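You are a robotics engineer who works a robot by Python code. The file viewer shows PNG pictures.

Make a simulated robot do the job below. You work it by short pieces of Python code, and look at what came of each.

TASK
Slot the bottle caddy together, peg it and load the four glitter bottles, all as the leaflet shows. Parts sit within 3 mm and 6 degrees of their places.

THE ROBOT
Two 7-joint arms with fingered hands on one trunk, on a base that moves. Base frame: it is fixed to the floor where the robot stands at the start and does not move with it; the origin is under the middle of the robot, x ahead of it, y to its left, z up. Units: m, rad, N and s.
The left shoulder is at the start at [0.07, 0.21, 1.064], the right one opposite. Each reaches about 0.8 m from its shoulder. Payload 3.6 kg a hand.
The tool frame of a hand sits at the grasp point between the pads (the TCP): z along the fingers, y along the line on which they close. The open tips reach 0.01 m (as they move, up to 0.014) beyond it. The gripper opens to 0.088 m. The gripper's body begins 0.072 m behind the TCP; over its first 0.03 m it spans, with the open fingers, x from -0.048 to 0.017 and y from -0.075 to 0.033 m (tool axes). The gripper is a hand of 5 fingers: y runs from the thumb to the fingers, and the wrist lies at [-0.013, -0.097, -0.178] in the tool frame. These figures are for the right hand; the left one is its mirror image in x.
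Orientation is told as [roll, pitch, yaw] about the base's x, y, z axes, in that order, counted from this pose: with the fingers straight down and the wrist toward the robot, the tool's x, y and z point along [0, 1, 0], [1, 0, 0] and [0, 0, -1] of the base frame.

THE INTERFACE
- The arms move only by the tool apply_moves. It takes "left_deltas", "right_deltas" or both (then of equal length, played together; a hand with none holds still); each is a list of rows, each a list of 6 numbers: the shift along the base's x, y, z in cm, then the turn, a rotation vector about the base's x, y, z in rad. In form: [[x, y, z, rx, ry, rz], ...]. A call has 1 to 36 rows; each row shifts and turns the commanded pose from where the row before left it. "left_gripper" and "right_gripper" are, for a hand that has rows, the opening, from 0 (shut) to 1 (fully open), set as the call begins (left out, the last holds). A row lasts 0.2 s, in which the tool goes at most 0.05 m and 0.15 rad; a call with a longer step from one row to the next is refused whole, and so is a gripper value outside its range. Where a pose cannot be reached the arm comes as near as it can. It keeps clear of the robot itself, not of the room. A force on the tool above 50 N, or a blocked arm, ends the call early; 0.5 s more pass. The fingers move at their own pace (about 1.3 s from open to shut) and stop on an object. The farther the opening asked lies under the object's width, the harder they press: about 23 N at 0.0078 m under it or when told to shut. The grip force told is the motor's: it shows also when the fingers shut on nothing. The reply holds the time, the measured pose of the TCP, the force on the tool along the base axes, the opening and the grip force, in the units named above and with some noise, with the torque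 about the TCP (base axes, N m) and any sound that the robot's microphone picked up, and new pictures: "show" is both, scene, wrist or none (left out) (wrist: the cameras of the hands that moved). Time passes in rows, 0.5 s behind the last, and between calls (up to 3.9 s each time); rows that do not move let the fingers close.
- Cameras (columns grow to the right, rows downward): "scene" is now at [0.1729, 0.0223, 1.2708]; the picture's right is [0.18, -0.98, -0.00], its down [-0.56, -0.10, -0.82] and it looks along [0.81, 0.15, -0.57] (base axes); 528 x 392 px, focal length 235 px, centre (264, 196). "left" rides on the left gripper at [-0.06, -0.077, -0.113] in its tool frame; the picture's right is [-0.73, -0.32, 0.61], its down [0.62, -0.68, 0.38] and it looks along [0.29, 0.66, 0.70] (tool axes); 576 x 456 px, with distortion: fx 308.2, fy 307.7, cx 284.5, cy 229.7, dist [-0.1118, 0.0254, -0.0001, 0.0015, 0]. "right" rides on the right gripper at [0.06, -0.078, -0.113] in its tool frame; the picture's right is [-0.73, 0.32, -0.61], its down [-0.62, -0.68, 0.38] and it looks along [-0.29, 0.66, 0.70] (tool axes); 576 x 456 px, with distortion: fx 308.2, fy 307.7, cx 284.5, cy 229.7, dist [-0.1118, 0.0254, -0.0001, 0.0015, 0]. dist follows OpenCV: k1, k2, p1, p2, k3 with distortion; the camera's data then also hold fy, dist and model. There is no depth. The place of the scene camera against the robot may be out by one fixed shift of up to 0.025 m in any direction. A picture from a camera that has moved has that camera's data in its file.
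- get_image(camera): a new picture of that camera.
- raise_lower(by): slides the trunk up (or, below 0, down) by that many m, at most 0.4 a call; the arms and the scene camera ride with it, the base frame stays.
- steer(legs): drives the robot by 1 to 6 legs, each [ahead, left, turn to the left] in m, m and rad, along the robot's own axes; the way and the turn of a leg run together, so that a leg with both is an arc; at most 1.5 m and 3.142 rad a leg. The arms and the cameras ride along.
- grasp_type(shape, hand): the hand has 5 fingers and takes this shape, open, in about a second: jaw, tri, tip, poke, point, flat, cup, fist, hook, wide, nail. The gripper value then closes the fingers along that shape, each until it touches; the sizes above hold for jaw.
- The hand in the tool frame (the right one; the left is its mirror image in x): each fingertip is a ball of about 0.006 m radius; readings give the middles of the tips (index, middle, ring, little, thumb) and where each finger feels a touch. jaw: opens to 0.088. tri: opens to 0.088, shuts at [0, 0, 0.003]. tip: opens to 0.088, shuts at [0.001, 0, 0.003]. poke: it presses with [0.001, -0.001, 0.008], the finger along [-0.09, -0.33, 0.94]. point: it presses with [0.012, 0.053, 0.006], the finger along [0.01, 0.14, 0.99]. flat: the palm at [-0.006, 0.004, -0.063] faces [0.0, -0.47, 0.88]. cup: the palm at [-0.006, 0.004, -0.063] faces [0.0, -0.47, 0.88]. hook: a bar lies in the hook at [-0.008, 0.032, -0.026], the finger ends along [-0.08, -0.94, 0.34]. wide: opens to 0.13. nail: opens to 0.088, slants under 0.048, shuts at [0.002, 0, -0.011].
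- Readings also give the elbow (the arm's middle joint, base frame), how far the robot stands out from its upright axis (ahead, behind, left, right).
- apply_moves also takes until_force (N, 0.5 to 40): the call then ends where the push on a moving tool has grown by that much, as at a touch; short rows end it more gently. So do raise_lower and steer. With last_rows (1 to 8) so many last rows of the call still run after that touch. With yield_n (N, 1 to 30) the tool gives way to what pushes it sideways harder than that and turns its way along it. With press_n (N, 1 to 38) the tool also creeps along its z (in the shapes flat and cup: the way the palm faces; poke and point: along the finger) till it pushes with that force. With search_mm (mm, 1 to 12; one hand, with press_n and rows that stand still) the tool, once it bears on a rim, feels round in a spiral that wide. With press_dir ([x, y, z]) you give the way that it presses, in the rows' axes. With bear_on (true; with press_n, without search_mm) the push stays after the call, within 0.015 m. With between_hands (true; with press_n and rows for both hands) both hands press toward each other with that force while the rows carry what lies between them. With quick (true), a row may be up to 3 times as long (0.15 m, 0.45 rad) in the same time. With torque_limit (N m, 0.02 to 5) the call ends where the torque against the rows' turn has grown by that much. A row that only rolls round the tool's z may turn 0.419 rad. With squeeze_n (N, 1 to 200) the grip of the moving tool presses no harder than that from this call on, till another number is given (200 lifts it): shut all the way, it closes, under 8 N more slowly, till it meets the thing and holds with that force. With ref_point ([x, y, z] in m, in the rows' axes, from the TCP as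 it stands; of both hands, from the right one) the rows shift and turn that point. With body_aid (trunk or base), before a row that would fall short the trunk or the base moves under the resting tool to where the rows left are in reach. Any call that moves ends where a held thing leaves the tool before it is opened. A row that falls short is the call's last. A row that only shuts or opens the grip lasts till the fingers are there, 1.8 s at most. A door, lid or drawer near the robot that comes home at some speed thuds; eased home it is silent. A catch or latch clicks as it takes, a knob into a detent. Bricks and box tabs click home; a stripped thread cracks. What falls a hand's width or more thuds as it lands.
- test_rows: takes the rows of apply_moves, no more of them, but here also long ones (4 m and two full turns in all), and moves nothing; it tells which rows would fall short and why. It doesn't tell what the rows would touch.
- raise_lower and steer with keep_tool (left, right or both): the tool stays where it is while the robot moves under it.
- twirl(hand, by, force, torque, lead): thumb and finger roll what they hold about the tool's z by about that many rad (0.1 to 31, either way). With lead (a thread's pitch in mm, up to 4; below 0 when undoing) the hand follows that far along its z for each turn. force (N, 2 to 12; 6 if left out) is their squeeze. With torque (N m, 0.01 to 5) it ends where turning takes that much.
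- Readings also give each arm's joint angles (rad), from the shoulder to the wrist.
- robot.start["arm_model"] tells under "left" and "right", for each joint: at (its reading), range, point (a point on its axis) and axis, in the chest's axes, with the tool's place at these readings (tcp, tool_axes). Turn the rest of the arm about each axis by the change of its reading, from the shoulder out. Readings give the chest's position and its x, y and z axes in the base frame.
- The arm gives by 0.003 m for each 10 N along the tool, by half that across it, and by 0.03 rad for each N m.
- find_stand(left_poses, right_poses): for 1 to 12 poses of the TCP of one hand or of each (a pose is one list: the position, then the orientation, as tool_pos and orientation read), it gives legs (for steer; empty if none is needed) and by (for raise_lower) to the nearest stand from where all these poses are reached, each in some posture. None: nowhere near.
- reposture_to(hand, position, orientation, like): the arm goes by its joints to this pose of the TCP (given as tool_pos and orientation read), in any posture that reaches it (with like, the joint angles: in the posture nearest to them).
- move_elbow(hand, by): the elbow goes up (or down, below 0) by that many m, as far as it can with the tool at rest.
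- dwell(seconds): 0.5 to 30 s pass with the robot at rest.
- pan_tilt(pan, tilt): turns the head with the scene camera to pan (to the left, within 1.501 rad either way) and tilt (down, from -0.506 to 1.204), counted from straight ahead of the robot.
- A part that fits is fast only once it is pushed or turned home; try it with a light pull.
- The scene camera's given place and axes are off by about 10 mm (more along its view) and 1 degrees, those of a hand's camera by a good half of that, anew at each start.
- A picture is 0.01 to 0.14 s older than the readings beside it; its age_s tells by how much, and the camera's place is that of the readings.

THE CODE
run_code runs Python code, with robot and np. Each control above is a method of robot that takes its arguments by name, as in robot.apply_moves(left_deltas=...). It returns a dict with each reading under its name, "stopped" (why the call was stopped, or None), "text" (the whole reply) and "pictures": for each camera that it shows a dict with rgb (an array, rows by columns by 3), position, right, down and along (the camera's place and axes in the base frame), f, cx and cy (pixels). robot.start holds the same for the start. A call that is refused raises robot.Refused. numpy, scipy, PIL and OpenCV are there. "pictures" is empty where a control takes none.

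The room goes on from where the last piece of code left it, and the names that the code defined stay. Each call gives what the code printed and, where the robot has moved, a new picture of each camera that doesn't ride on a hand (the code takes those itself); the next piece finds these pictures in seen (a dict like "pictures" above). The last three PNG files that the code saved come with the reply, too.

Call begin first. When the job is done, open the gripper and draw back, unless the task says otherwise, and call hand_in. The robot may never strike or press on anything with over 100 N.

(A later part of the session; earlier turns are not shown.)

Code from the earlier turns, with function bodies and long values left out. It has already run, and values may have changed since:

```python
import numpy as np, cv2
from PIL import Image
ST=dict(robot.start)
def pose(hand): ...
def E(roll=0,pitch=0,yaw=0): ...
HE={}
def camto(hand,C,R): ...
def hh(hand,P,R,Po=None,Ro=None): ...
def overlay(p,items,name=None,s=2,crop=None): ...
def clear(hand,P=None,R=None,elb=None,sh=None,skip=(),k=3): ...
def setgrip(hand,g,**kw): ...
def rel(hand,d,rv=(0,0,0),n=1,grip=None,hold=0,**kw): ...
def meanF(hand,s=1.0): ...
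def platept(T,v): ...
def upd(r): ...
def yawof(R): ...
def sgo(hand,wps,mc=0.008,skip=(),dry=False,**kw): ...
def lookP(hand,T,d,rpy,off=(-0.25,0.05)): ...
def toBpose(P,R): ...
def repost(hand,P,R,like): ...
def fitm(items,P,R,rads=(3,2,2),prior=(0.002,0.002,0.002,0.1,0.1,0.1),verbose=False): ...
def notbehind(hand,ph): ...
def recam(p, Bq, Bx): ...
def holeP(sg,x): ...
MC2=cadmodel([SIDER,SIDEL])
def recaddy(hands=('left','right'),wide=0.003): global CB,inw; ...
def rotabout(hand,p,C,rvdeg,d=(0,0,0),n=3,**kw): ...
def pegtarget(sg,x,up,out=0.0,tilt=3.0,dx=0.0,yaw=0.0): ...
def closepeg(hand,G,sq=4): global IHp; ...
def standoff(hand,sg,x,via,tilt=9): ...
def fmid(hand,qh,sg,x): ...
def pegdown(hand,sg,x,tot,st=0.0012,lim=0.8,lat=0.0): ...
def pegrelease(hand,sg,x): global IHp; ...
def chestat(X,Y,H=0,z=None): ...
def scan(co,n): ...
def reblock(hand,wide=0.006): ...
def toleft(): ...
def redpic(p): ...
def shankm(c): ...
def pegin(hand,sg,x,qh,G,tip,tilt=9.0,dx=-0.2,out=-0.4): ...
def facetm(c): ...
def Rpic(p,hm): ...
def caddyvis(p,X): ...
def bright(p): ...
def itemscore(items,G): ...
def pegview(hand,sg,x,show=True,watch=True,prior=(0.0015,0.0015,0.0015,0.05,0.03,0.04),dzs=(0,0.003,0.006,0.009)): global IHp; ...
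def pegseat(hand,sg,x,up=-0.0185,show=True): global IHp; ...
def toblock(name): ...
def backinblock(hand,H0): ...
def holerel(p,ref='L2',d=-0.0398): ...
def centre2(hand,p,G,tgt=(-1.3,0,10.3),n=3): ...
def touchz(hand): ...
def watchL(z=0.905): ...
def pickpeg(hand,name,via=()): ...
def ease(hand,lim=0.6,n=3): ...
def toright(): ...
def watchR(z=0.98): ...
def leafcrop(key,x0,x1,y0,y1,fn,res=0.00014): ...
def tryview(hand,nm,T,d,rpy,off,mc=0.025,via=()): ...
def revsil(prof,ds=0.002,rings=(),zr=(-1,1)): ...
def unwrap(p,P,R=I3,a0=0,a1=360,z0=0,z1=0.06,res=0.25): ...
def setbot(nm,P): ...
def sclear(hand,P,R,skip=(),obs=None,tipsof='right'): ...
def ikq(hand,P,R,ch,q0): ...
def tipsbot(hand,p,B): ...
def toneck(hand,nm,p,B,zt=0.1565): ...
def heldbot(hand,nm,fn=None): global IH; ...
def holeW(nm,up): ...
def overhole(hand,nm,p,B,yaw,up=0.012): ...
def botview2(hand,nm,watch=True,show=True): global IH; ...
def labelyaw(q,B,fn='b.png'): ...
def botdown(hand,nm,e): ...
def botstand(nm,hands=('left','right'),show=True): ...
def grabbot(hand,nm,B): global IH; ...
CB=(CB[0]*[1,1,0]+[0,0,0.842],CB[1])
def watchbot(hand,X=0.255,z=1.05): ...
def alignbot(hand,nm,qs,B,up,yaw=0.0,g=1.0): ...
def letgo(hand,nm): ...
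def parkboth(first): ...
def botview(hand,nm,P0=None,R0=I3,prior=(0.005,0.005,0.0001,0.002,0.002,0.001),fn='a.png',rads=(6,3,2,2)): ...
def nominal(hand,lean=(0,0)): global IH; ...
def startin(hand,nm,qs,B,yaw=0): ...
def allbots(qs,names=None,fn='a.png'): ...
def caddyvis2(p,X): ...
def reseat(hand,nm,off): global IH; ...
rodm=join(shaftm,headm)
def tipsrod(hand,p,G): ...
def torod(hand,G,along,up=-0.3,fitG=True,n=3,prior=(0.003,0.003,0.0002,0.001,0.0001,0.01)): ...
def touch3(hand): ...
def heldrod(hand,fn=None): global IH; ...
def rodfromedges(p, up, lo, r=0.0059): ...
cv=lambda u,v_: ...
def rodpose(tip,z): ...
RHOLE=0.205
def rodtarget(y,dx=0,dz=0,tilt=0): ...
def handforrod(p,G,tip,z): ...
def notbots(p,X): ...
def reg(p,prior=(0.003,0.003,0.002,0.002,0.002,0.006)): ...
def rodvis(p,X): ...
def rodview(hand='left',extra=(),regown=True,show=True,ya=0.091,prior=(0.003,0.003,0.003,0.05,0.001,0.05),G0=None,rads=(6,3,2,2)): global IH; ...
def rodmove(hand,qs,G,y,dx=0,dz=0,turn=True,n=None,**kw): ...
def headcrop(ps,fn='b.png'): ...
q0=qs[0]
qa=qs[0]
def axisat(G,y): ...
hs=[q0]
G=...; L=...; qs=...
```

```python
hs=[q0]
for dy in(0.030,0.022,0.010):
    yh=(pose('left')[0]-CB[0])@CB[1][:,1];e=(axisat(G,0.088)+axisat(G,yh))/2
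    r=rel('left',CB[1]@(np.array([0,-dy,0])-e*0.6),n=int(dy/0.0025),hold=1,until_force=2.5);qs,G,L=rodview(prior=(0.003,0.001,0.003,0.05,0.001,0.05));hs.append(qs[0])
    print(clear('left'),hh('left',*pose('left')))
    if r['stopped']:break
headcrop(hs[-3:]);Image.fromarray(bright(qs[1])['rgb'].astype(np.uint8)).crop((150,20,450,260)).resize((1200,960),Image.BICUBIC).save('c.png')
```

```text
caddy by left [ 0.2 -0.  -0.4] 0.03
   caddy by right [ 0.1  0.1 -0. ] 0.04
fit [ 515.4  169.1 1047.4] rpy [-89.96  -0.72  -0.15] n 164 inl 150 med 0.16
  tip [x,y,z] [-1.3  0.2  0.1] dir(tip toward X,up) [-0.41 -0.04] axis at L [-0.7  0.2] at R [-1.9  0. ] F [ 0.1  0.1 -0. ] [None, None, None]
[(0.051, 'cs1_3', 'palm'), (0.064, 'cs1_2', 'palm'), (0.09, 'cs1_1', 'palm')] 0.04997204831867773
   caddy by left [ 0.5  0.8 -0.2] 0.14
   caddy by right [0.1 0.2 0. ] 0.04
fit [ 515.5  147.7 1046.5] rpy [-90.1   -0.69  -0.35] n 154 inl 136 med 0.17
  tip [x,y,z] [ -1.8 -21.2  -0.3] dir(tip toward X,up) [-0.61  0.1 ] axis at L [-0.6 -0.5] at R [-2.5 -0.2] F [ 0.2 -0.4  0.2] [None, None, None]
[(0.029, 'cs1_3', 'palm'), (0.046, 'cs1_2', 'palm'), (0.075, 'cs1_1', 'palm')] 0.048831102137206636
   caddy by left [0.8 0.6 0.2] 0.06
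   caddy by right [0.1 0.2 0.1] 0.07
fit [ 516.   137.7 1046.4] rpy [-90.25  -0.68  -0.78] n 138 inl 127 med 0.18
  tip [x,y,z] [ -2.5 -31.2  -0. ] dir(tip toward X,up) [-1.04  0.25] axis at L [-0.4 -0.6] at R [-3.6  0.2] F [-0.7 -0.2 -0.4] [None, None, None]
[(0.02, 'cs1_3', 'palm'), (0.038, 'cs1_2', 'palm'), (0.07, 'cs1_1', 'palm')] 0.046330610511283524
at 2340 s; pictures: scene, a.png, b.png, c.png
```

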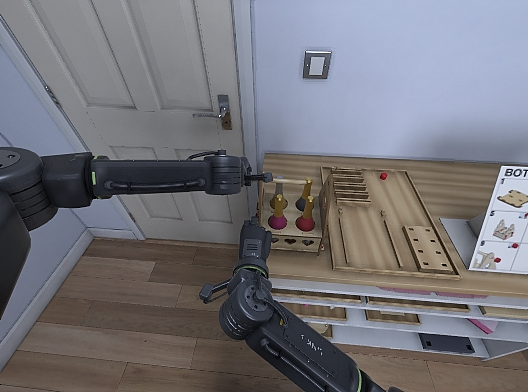

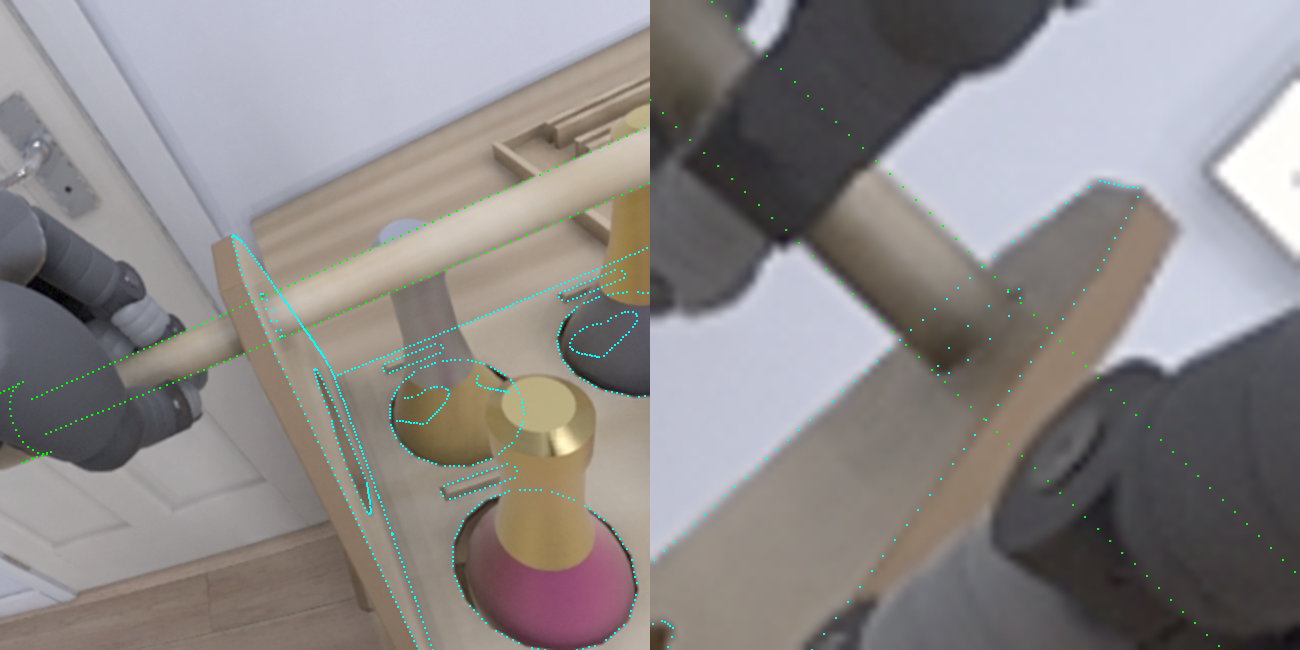

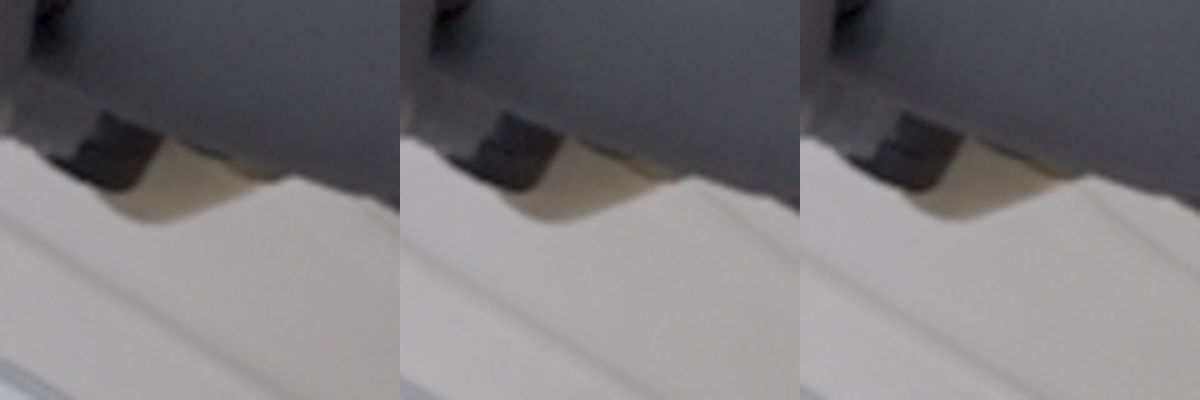

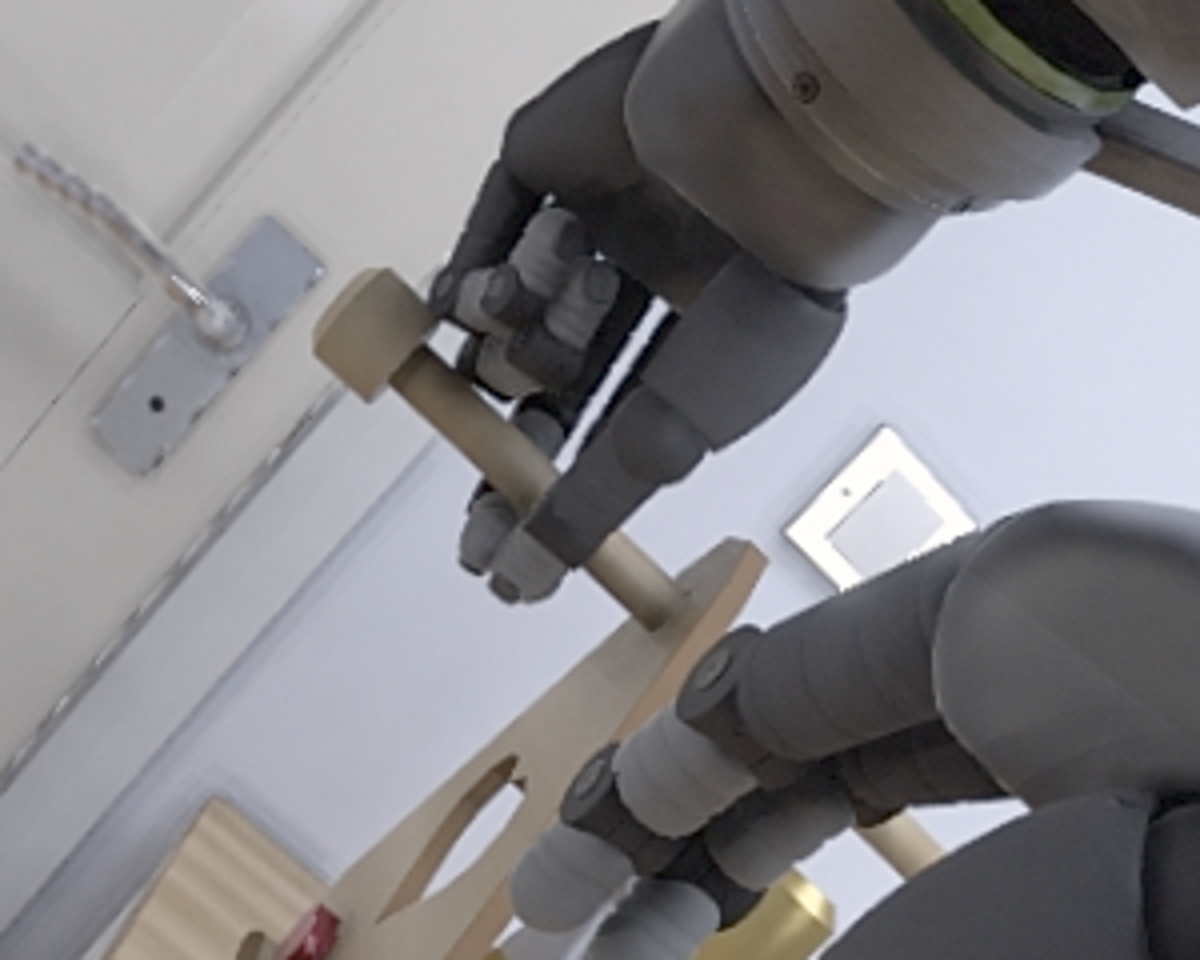

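```python
for dy in(0.006,0.005):
    yh=(pose('left')[0]-CB[0])@CB[1][:,1];e=axisat(G,yh)
    r=rel('left',CB[1]@(np.array([0,-dy,0])-e*0.5),n=4,hold=1,until_force=2.0);qs,G,L=rodview(prior=(0.003,0.001,0.003,0.05,0.001,0.05))
    if r['stopped'] or ST.get('left_touch'):break
print(ST.get('left_touch'));Image.fromarray(bright(qs[1])['rgb'].astype(np.uint8)).crop((150,20,450,260)).resize((1200,960),Image.BICUBIC).save('c.png')
```

```text
caddy by left [ 1.2 -0.2 -0.1] 0.09
   caddy by right [0.1 0.2 0. ] 0.07
fit [ 515.5  132.4 1046.7] rpy [-90.31  -0.65  -0.57] n 133 inl 127 med 0.19
  tip [x,y,z] [ -2.5 -36.5   0.3] dir(tip toward X,up) [-0.84  0.31] axis at L [-0.6 -0.3] at R [-3.2  0.6] F [ 0.1  0.  -0.2] [None, None, None]
   caddy by left [ 0.7  0.1 -0.4] 0.06
   caddy by right [ 0.   0.1 -0. ] 0.07
fit [ 515.   126.2 1047. ] rpy [-90.74  -0.67   0.07] n 123 inl 114 med 0.14
  tip [x,y,z] [ -1.3 -42.7   1.8] dir(tip toward X,up) [-0.2   0.74] axis at L [-0.9  0.1] at R [-1.5  2.4] F [ 0.3 -0.2  0. ] [-12.8, None, None]
[[-0.0076, 0.0069, -0.01], None, None, [0.0392, 0.0118, -0.0313], None]
at 2344 s; pictures: scene, a.png, c.png
```

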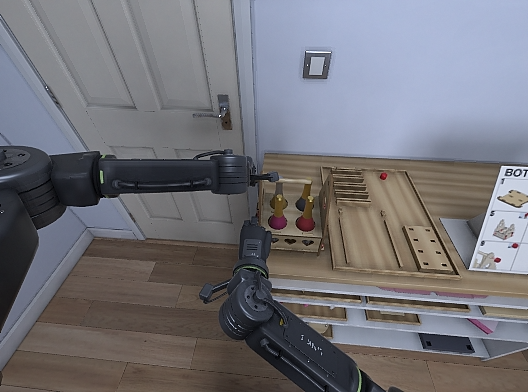

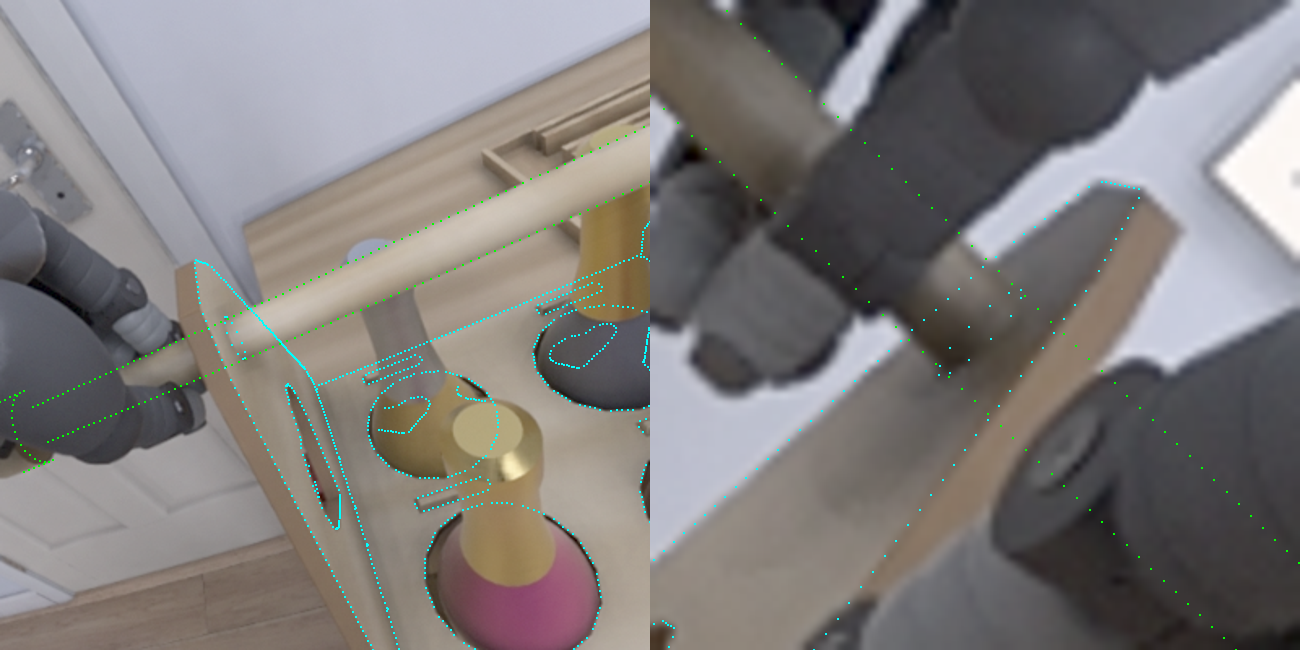

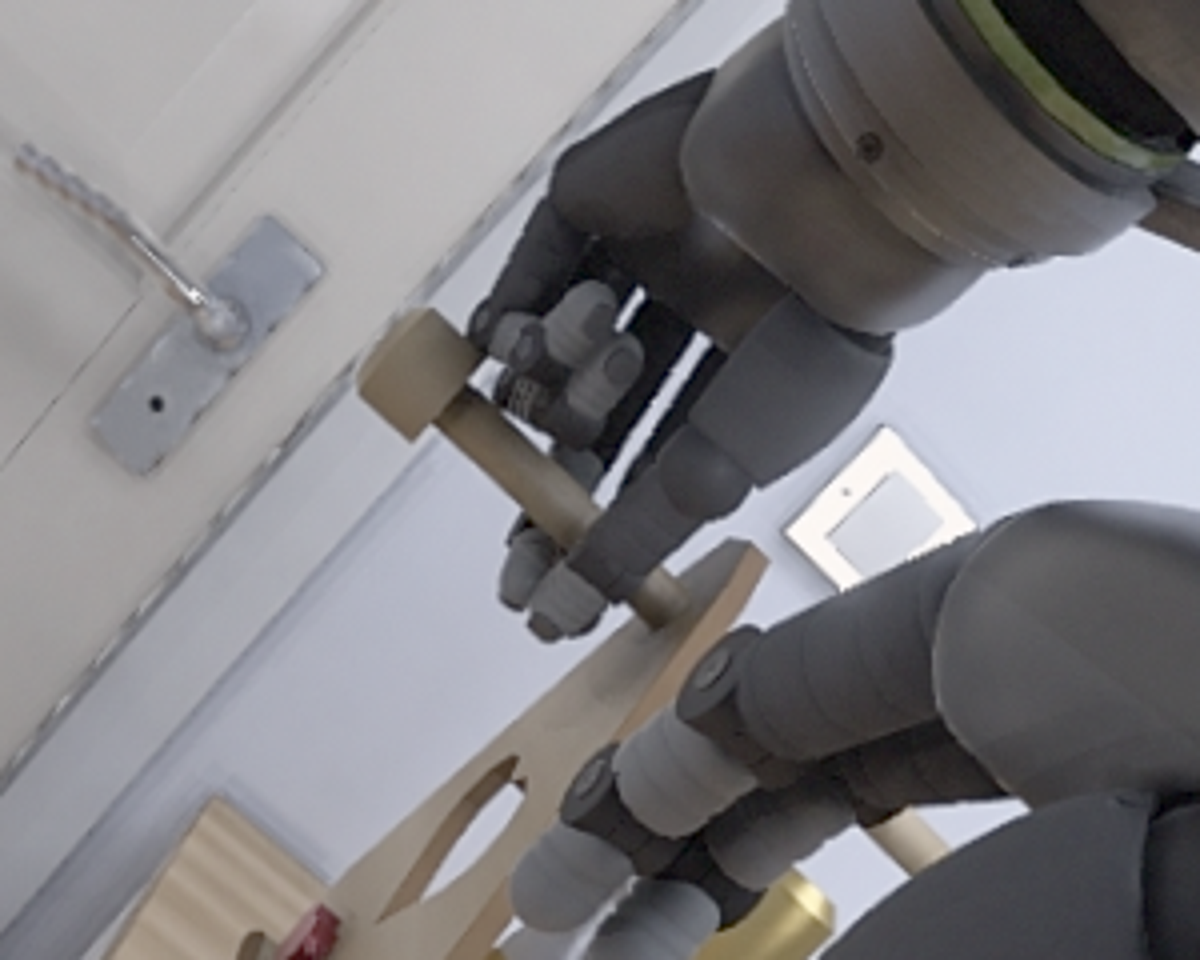

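```python
setgrip('left',0.10);upd(robot.dwell(seconds=1.0));print(ST['left_finger_gap'],ST.get('left_touch'))
qs,G,L=rodview(prior=(0.003,0.001,0.003,0.1,0.001,0.1),rads=(10,6,3,2))
Image.fromarray(bright(qs[1])['rgb'].astype(np.uint8)).crop((150,20,450,260)).resize((1200,960),Image.BICUBIC).save('c.png')
```

```text
0.0096 None
   caddy by left [ 0.8  0.1 -0.3] 0.07
   caddy by right [0.1 0.1 0. ] 0.07
fit [ 515.8  126.2 1046.4] rpy [-90.13  -0.67  -0.75] n 119 inl 109 med 0.16
  tip [x,y,z] [ -2.7 -42.7  -0.4] dir(tip toward X,up) [-1.01  0.13] axis at L [-0.4 -0.7] at R [-3.5 -0.3] F [-0.2  0.3  0. ] [None, None, None]
at 2347 s; pictures: scene, a.png, c.png
```

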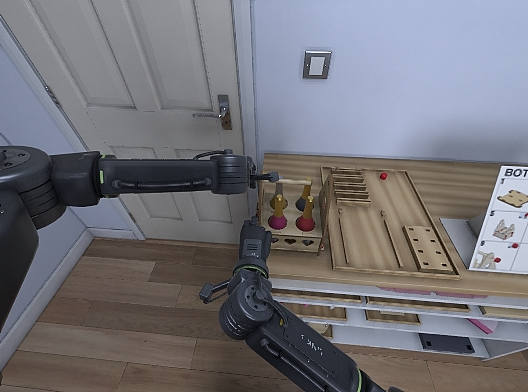

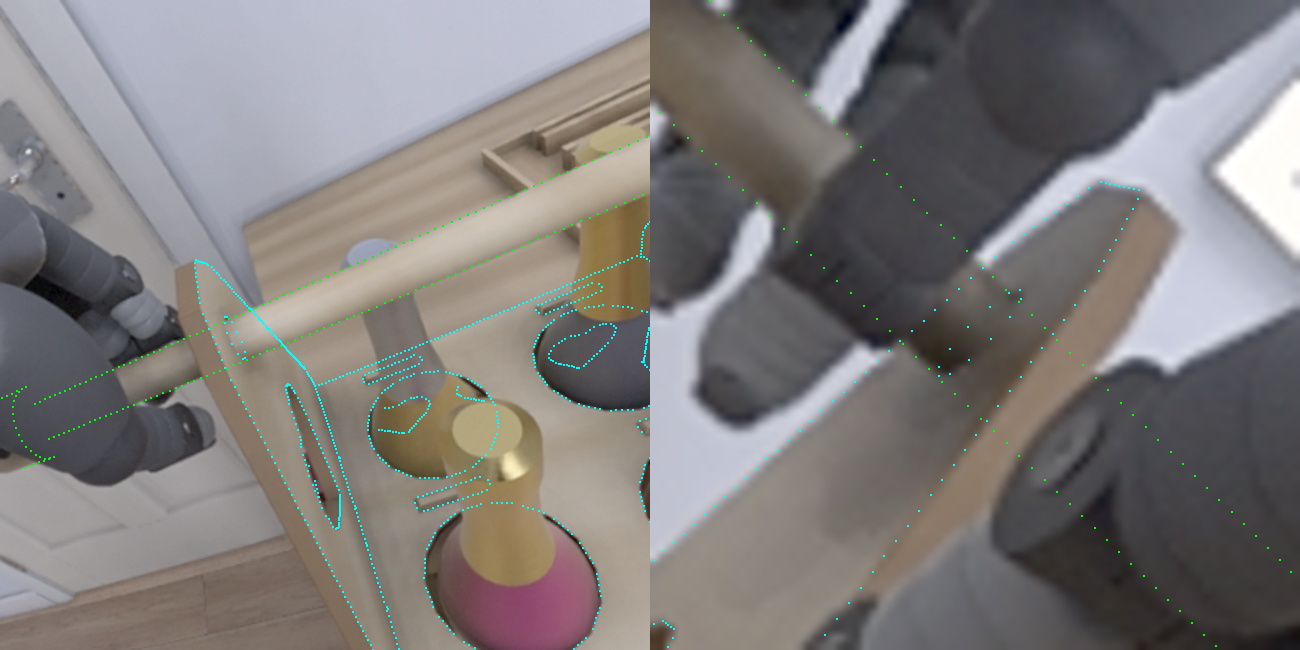

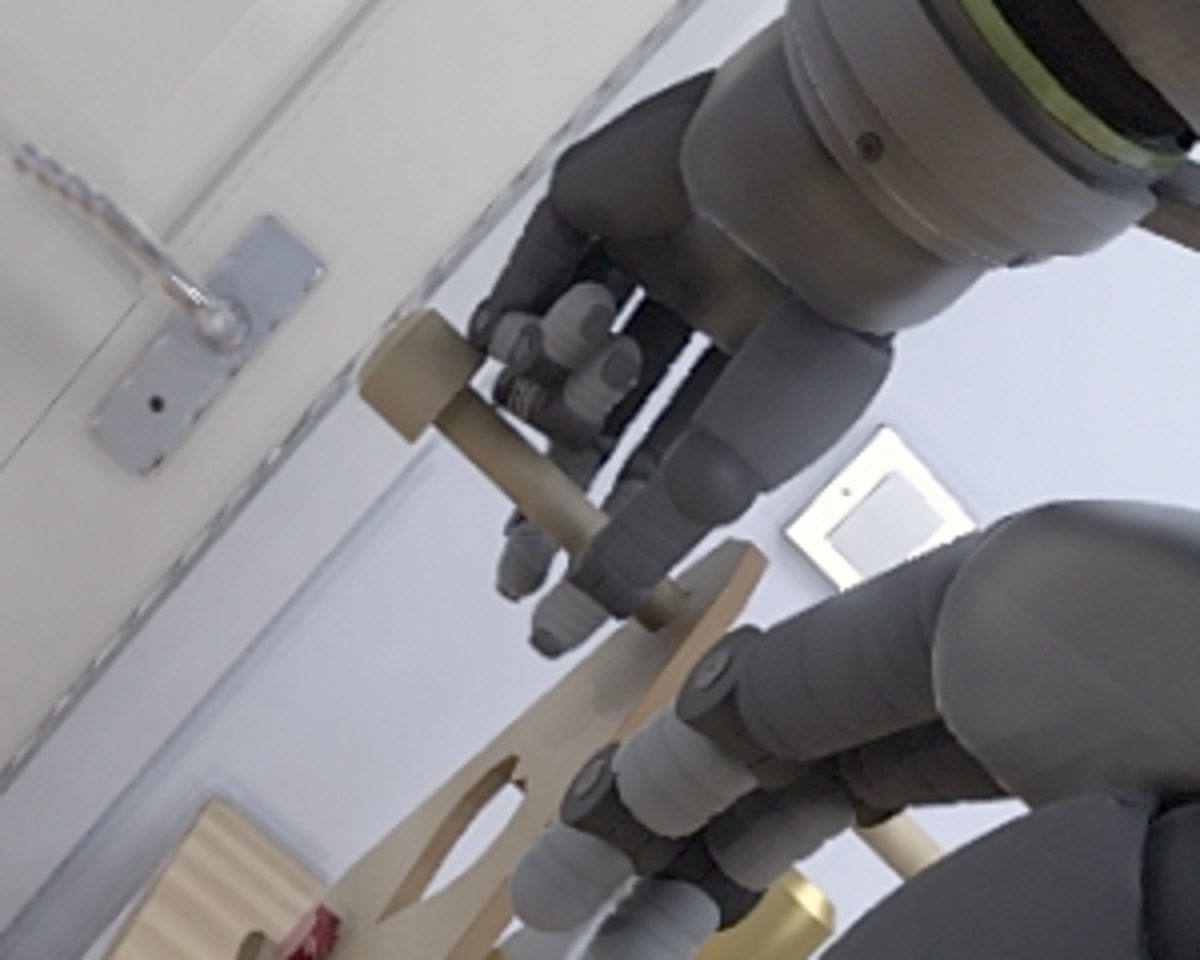

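```python
setgrip('left',0.26);print(ST['left_finger_gap'],ST.get('left_touch'))
Gk=G
r=rel('left',np.array([0,0.001,0.004]),n=4,hold=2,until_force=2.5)
qs,G,L=rodview(prior=(0.003,0.001,0.003,0.1,0.001,0.1),rads=(12,8,4,2),G0=Gk)
Image.fromarray(bright(qs[1])['rgb'].astype(np.uint8)).crop((150,20,450,260)).resize((1200,960),Image.BICUBIC).save('c.png')
```

```text
0.0241 None
   caddy by left [ 0.3 -0.4 -0.6] 0.07
   caddy by right [-0.   0.1  0.1] 0.06
fit [ 516.2  126.2 1046.4] rpy [-89.98  -0.67  -0.89] n 125 inl 107 med 0.13
  tip [x,y,z] [ -2.7 -42.7  -0.8] dir(tip toward X,up) [-1.15 -0.02] axis at L [-0.  -0.7] at R [-3.6 -0.8] F [ 0.4 -0.3  0.2] [None, None, None]
at 2349 s; pictures: scene, a.png, c.png
```

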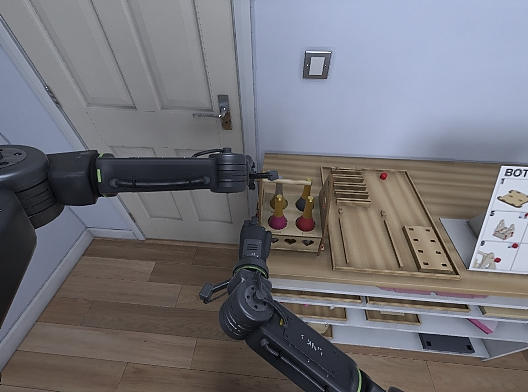

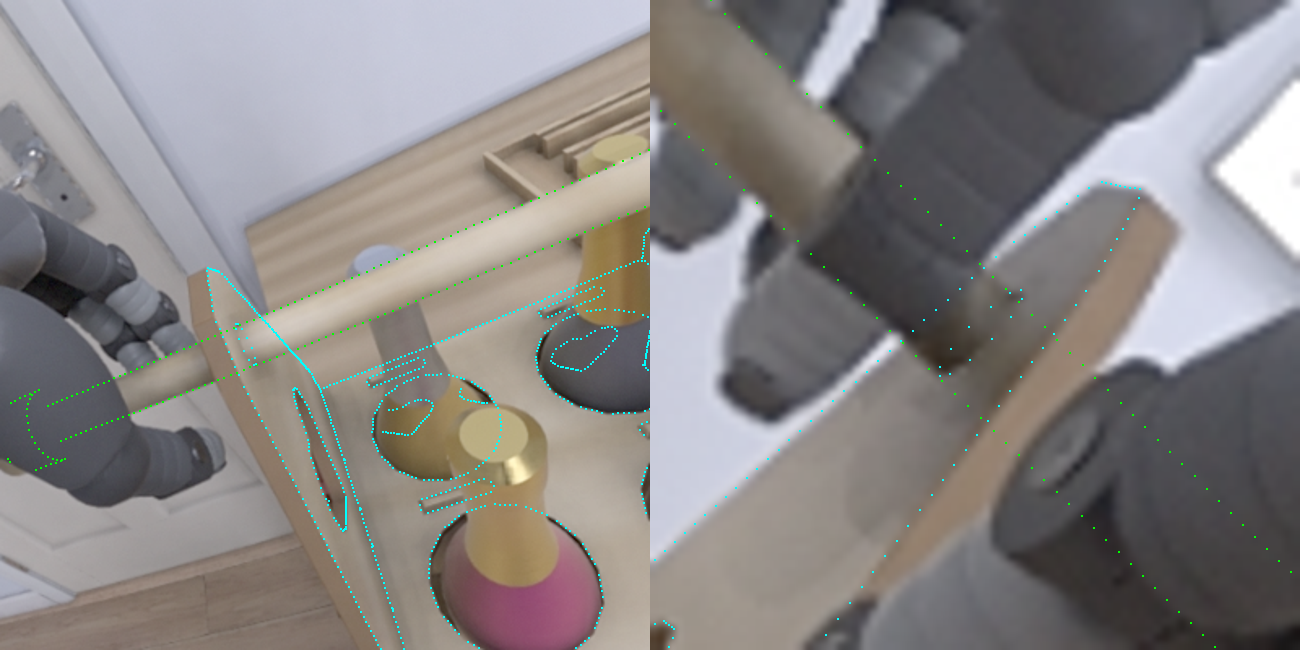

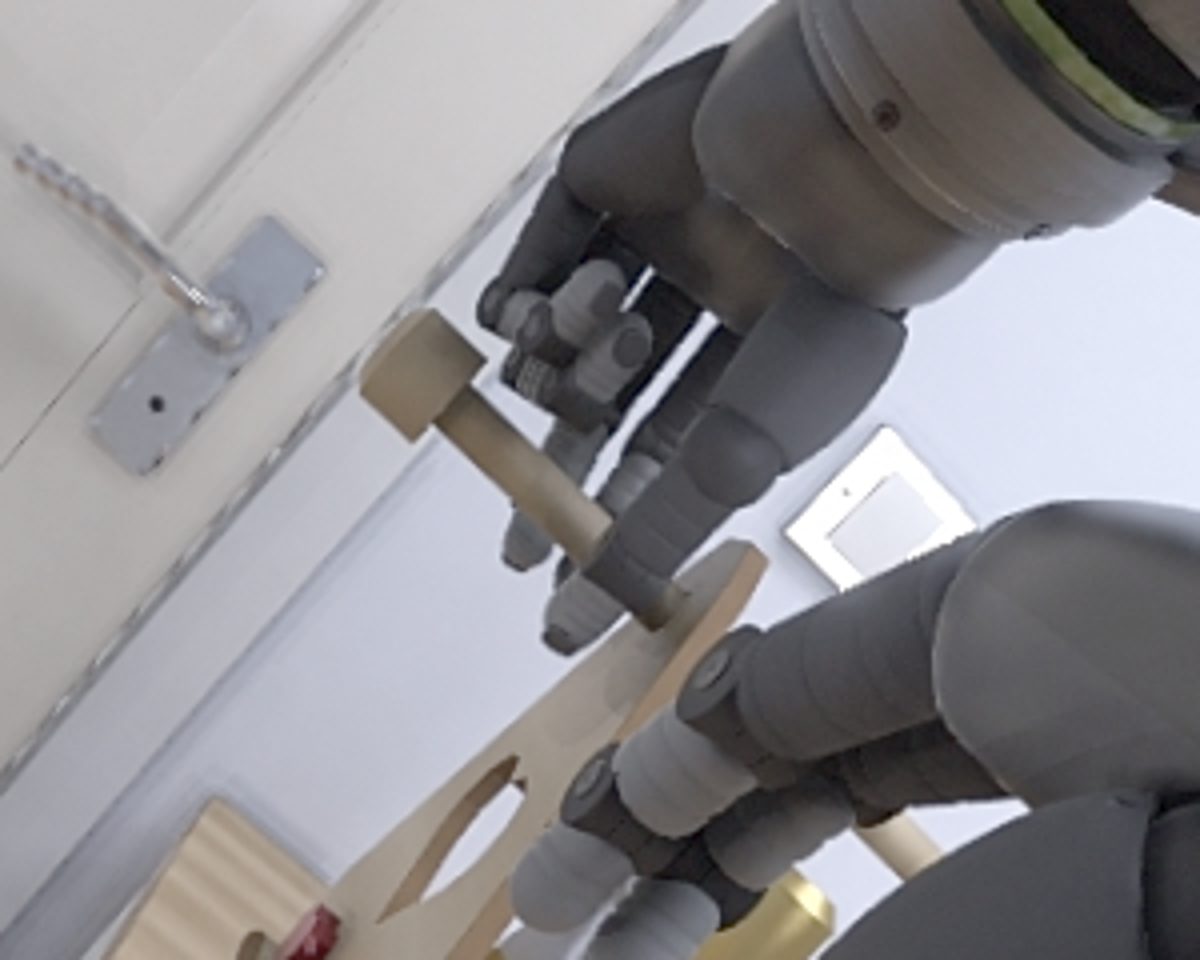

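```python
Gk=G
r=rel('left',np.array([0,0.002,0.022]),n=8,until_force=2.5);assert not r['stopped']
PL,RL=pose('left');Rg=E(0,-6,yawof(CB[1])-1.1)
Pg=platept(Gk,[0,0,0.066])-Rg@np.array([0,0,0.003])
sgo('left',[(PL+[0,0.008,0.035],RL),(np.array([0.514,0.10,1.11]),Rg),(Pg+[0,0,0.06],Rg)],mc=0.0,step=0.015,grip=0.28)
Rw_=E(0,-36,-2);Pw=camto('right',(0.235,0.055,1.035),Rw_);print(hh('right',Pw,Rw_,Pg,Rg),hh('right',Pw,Rw_,Pg-[0,0.063,0],Rg),sclear('left',Pg,Rg,tipsof='left'),sclear('left',Pg-[0,0.063,0],Rg,tipsof='left'))
sgo('right',[(Pw,Rw_)],mc=0.02,step=0.02)
GA=0.066;qs,G,L=rodview(prior=(0.003,0.003,0.003,0.1,0.001,0.1),rads=(8,4,2,2),G0=Gk,ya=-0.085)
overlay(bright(qs[1]),[(rodm,*G),(MC2,*CB)],'b.png',2)
```

```text
left clear [(0.0158, 'cs1_3', 'f4'), (0.0303, 'cs1_2', 'f4'), (0.066, 'cs1_1', 'f4')] 
0.07228953432860598 0.06491197778179858 (12, 'pinkn', 'f4') (11, 'redn', 'f4')
right clear [(0.0515, 'cs1_1', 'f1'), (0.0652, 'cs1_0', 'f1'), (0.0675, 'cs1_2', 'f1')] 
   caddy by left [0.1 0.8 0.6] 0.04
   caddy by right [ 0.1 -0.1 -0.6] 0.11
fit [ 514.7   41.2 1046.6] rpy [-89.91  -0.67  -0.69] n 355 inl 339 med 0.08
  tip [x,y,z] [ -2.6 -40.7  -0.7] dir(tip toward X,up) [-0.94 -0.09] axis at L [-0.4 -0.5] at R [-3.3 -0.8] F [ 0.2 -0.1  0.1] [None, None, None]
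at 2359 s; pictures: scene, a.png, b.png
```

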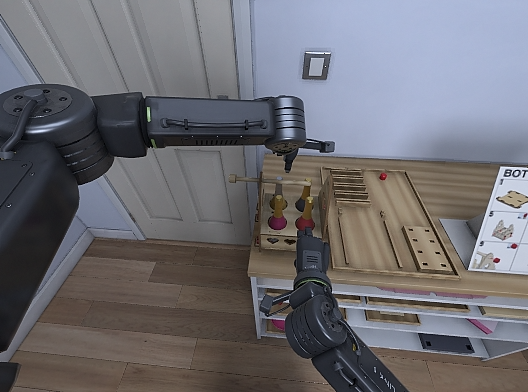

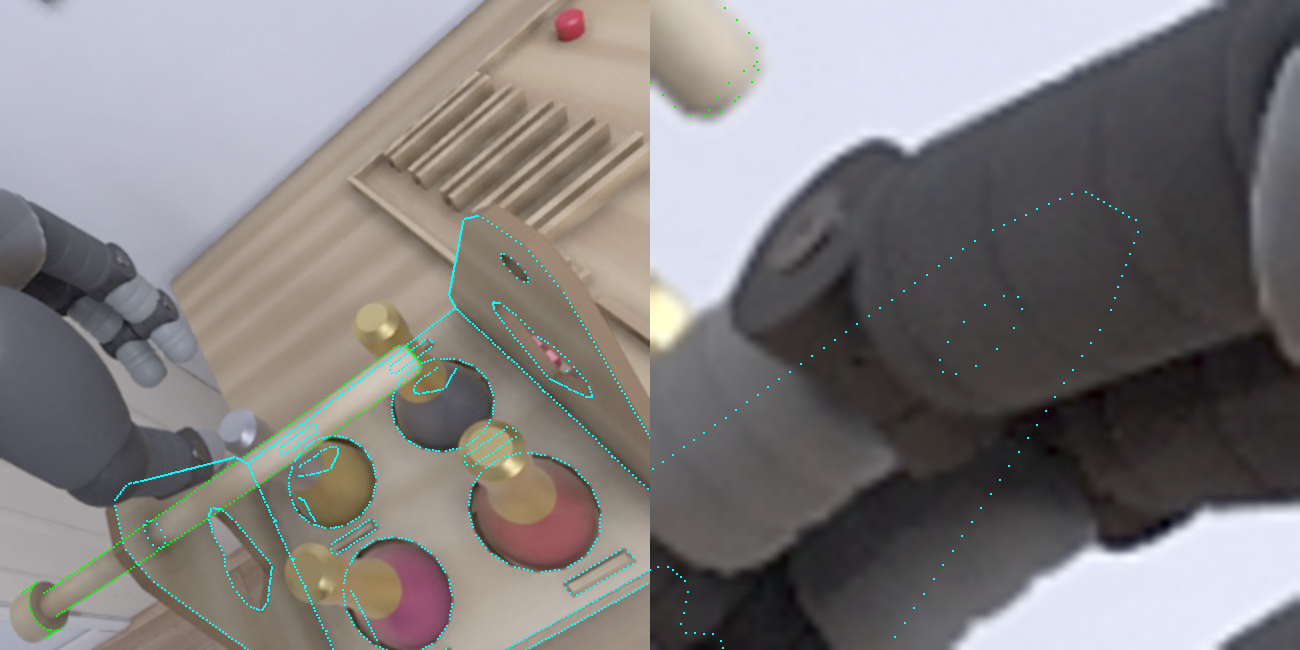

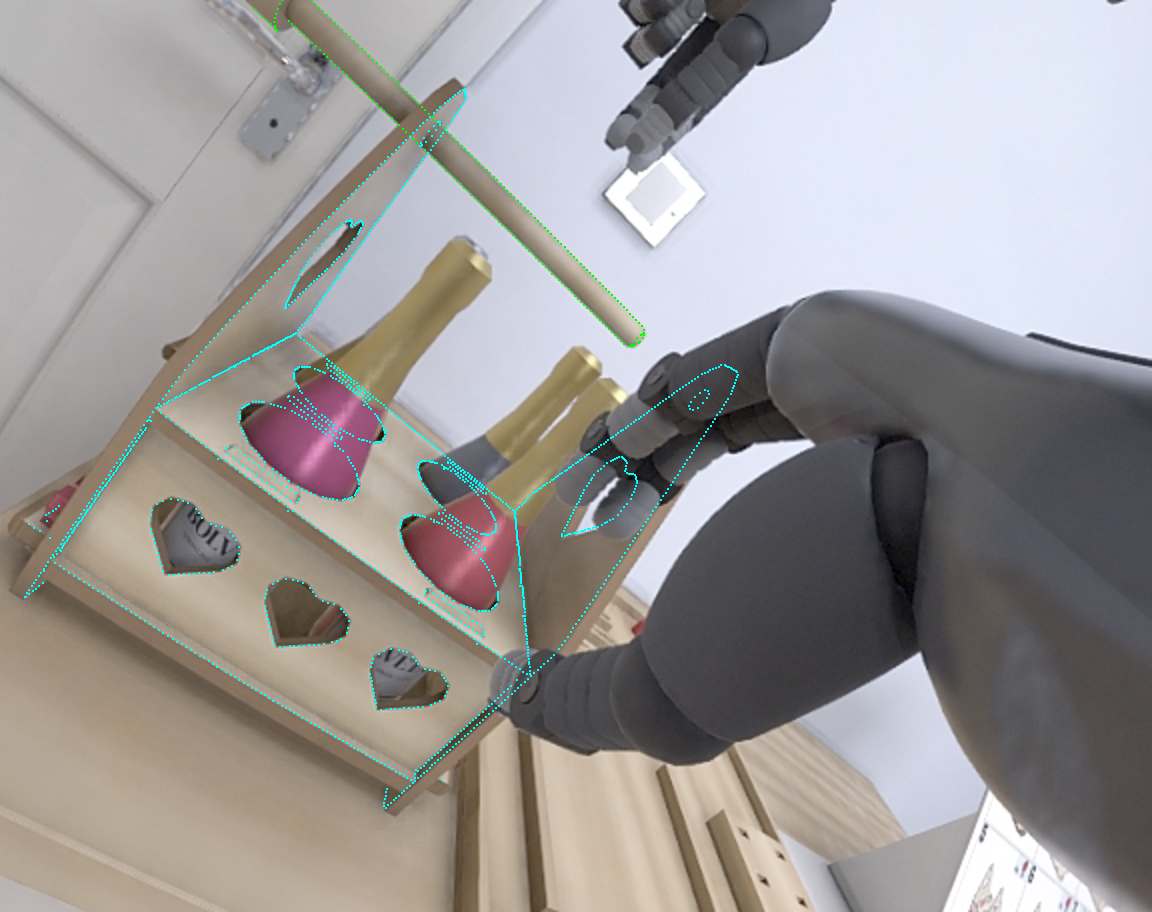

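```python
P2,R2_=lookP('right',platept(CB,[0,-0.085,RHOLE]),0.29,(0,-30,-2),(0.0,-0.3));print(P2,P2+R2_@HE['right'][0],hh('right',P2,R2_,Pg,Rg),hh('right',P2,R2_,Pg-[0,0.063,0],Rg))
sgo('right',[(P2,R2_)],mc=0.02,step=0.02)
Gk=G;qs,G,L=rodview(G0=Gk,ya=-0.085,show=False)
for i,up in enumerate((20,0.3,0.3)):
    t=tipsrod('left',qs[0],G);c=(t[0]+t[1])/4+t[2]/2;d=(np.array([0,66,up])-c)/1000;print(t.round(1).tolist())
    if i==2 and abs(d[0])<0.0007 and abs(d[2])<0.0005:break
    r=rel('left',d*(1 if i<2 else 0.8),n=8 if i<2 else 2,hold=1,until_force=2.5);assert not r['stopped']
    Gk=G;qs,G,L=rodview(G0=Gk,ya=-0.085,show=i>0,prior=(0.001,0.002,0.001,0.02,0.001,0.02))
print(tipsrod('left',qs[0],G).round(1).tolist(),ST.get('left_touch'),clear('left'))
```

```text
[ 0.3424 -0.0913  1.0148] [ 0.2298 -0.0318  1.0675] 0.08223078394851653 0.060771013916656305
right clear [(0.075, 'cs-1_1', 'f1'), (0.0862, 'cs-1_0', 'f1'), (0.0892, 'cs-1_2', 'f1')] 
   caddy by left [ 0.2 -0.2  0.4] 0.04
   caddy by right [0.9 0.8 0.2] 0.02
fit [ 514.8   41.2 1046.4] rpy [-90.04  -0.67  -0.76] n 295 inl 285 med 0.1
  tip [x,y,z] [ -2.5 -40.7  -0.7] dir(tip toward X,up) [-1.02  0.04] axis at L [-0.2 -0.8] at R [-3.4 -0.7] F [ 0.4 -0.1  0.2] [None, None, None]
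[[18.9, 55.3, 60.8], [18.1, 69.4, 60.6], [-17.8, 62.2, 57.5]]
   caddy by left [-0.2  0.2  0. ] 0.11
   caddy by right [0.8 0.8 0.2] 0.02
fit [ 514.7   41.1 1046.4] rpy [-90.05  -0.67  -0.85] n 242 inl 210 med 0.09
  tip [x,y,z] [ -2.8 -40.8  -0.7] dir(tip toward X,up) [-1.11  0.05] axis at L [-0.3 -0.8] at R [-3.7 -0.6] F [-0.1  0.1 -0.2] [None, None, None]
[[18.4, 60.0, 21.6], [17.6, 74.1, 21.3], [-18.3, 66.8, 18.3]]
   caddy by left [0.6 0.5 0.6] 0.06
   caddy by right [1.1 0.1 0.3] -0.0
fit [ 514.5   41.2 1046.4] rpy [-90.03  -0.67  -0.84] n 188 inl 168 med 0.09
  tip [x,y,z] [ -3.  -40.7  -0.7] dir(tip toward X,up) [-1.09  0.03] axis at L [-0.5 -0.7] at R [-3.9 -0.7] F [0.3 0.3 0.3] [None, None, None]
[[19.8, 59.9, 2.5], [19.0, 74.0, 2.2], [-16.9, 66.7, -0.8]]
   caddy by left [-0.2  0.2  0.4] 0.06
   caddy by right [0.8 0.2 0.3] 0.01
fit [ 514.6   41.1 1046.4] rpy [-90.04  -0.67  -0.86] n 188 inl 172 med 0.09
  tip [x,y,z] [ -2.9 -40.8  -0.7] dir(tip toward X,up) [-1.12  0.04] axis at L [-0.4 -0.8] at R [-3.8 -0.6] F [-0.3  0.1  0.2] [None, None, None]
[[19.1, 59.3, 2.7], [18.3, 73.4, 2.4], [-17.6, 66.1, -0.6]] None [(0.022, 'cs1_3', 'palm'), (0.046, 'pinkn', 'palm'), (0.051, 'cs1_2', 'palm')]
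at 2371 s; pictures: scene, a.png
```

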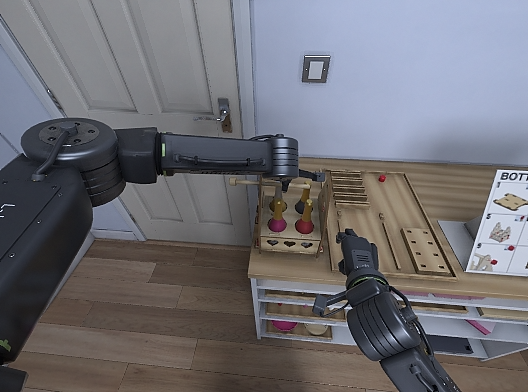

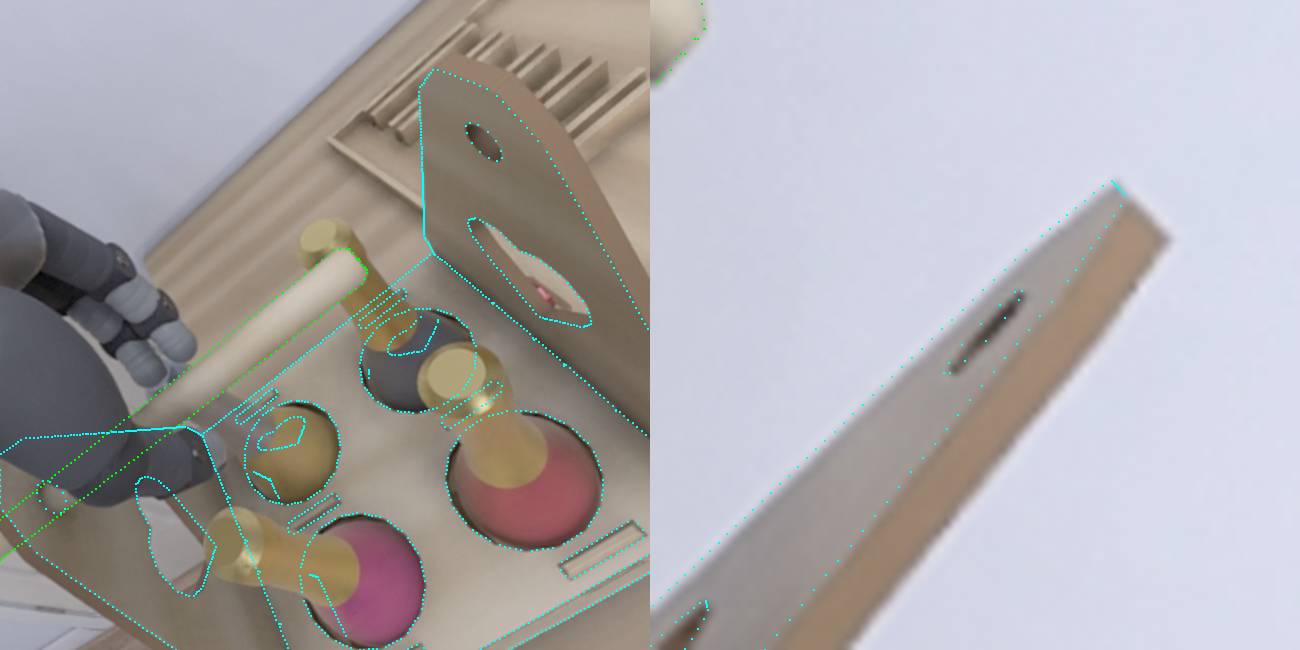

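```python
setgrip('left',0.0,squeeze_n=5);print(meanF('left',0.5).round(2),touch3('left'))
qs,G,L=rodview(G0=G,ya=-0.085,show=False)
def rodfeed(G,dy,k=0.8,**kw):
    # steer the held point so that the axis passes through both holes
    yh=(pose('left')[0]-CB[0])@CB[1][:,1];eR=axisat(G,-0.088);e=eR*(0.088-(yh-dy))/0.176
    z=G[1][:,2]@CB[1];rv=np.cross(z,[0,1,0])*k
    r=rel('left',CB[1]@(np.array([0,-dy,0])-(axisat(G,yh)-[0,0,-0.0003])*k),CB[1]@rv,n=max(2,int(dy/0.003)),hold=1,until_force=2.5);return r
for dy in(0.02,0.02):
    r=rodfeed(G,dy);qs,G,L=rodview(ya=-0.085,prior=(0.003,0.002,0.003,0.05,0.001,0.05))
    if r['stopped']:break
```

```text
[ 0.33 -0.15 -0.14] [1.4, 1.6, 1.9]
   caddy by left [-0.2  0.1  0.7] 0.07
   caddy by right [0.6 0.2 0.5] 0.05
fit [ 516.3   41.4 1044.2] rpy [-88.21  -0.64  -1.32] n 141 inl 122 med 0.19
  tip [x,y,z] [ -1.7 -40.4  -5. ] dir(tip toward X,up) [-1.56 -1.79] axis at L [ 1.8 -1. ] at R [-3.  -6.5] F [ 0.1 -0.7  0. ] [0.7, 1.1, 1.6]
   caddy by left [ 0.4 -0.  -0.1] 0.11
   caddy by right [0.8 0.2 0.3] 0.0
fit [ 513.    20.5 1045.9] rpy [-89.59  -0.63  -1.61] n 202 inl 179 med 0.13
  tip [x,y,z] [ -5.4 -61.4  -1.7] dir(tip toward X,up) [-1.87 -0.41] axis at L [-0.6 -0.6] at R [-6.3 -1.9] F [0.6 0.5 0.3] [0.8, 0.3, 0.7]
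   caddy by left [-0.   0.3  0. ] 0.14
   caddy by right [0.9 0.2 0.2] -0.0
fit [ 514.9   -0.1 1047.1] rpy [-90.29  -0.48  -0.54] n 245 inl 230 med 0.07
  tip [x,y,z] [ -2.4 -82.    0.3] dir(tip toward X,up) [-0.8   0.29] axis at L [-0.1 -0.6] at R [-2.5  0.3] F [-0.3 -0.   0. ] [1.3, 0.7, 0.1]
at 2378 s; pictures: scene, a.png
```

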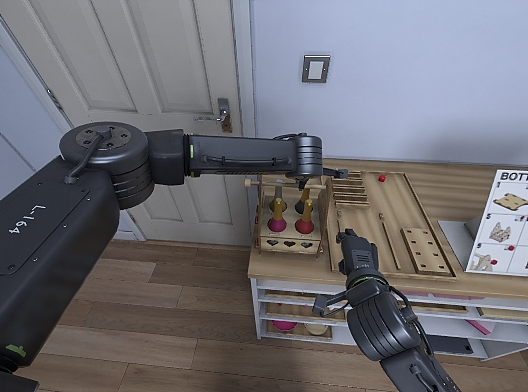

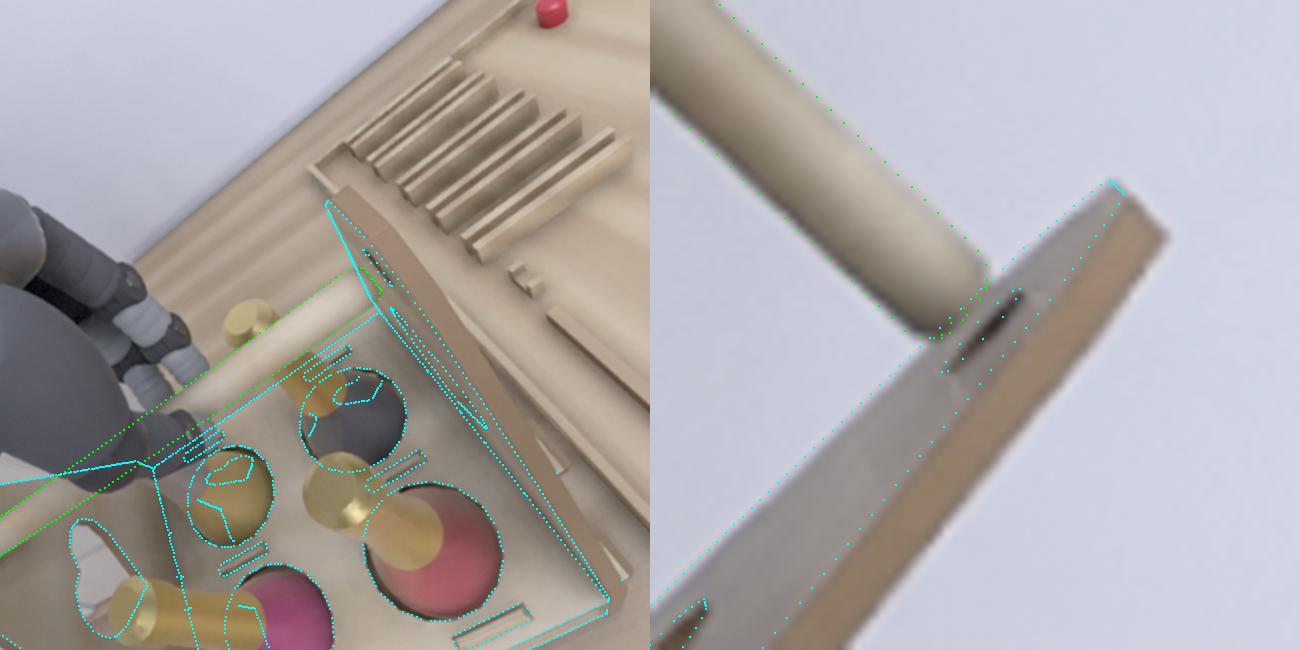

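```python
for i in range(3):
    r=rel('left',CB[1]@(-L*[1,0,1]*0.62+[0,-0.0005,0]),CB[1]@np.cross(G[1][:,2]@CB[1],[0,1,0])*0.7,n=2,hold=1);qs,G,L=rodview(ya=-0.085,show=False)
    if np.abs(L[[0,2]]).max()<0.0009:break
if np.abs(L[[0,2]]).max()<0.0015:
    r=rel('left',CB[1]@np.array([-L[0]*0.4,-0.008,-L[2]*0.4]),n=6,hold=1,until_force=2.2);qs,G,L=rodview(ya=-0.085,prior=(0.003,0.002,0.003,0.05,0.001,0.05))
```

```text
caddy by left [-0.  -0.5 -0.2] 0.12
   caddy by right [0.7 0.1 0.4] 0.03
fit [ 515.7    0.3 1047.1] rpy [-90.38  -0.39  -0.19] n 245 inl 228 med 0.07
  tip [x,y,z] [ -1.2 -81.6   0.4] dir(tip toward X,up) [-0.45  0.38] axis at L [ 0.1 -0.7] at R [-1.3  0.4] F [-0.5 -0.1 -0.4] [0.5, 1.0, -0.1]
   caddy by left [ 0.8 -0.6 -0.5] 0.11
   caddy by right [ 0.8 -0.1  0.1] -0.01
fit [ 516.9    0.  1047.4] rpy [-90.4   -0.27   0.27] n 254 inl 234 med 0.07
  tip [x,y,z] [  0.5 -81.9   0.7] dir(tip toward X,up) [0.01 0.4 ] axis at L [ 0.5 -0.5] at R [0.5 0.8] F [-0.4  0.1 -0.1] [0.5, 1.1, 1.3]
   caddy by left [-0.2 -0.3  0.3] 0.27
   caddy by right [0.9 0.  0.2] -0.03
fit [ 515.4   -9.1 1047. ] rpy [-90.16  -0.35  -0.05] n 230 inl 216 med 0.06
  tip [x,y,z] [ -1.4 -91.    0.1] dir(tip toward X,up) [-0.31  0.16] axis at L [-0.4 -0.4] at R [-1.3  0.1] F [0.6 0.2 0. ] [1.1, 1.4, 0.6]
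at 2383 s; pictures: scene, a.png
```

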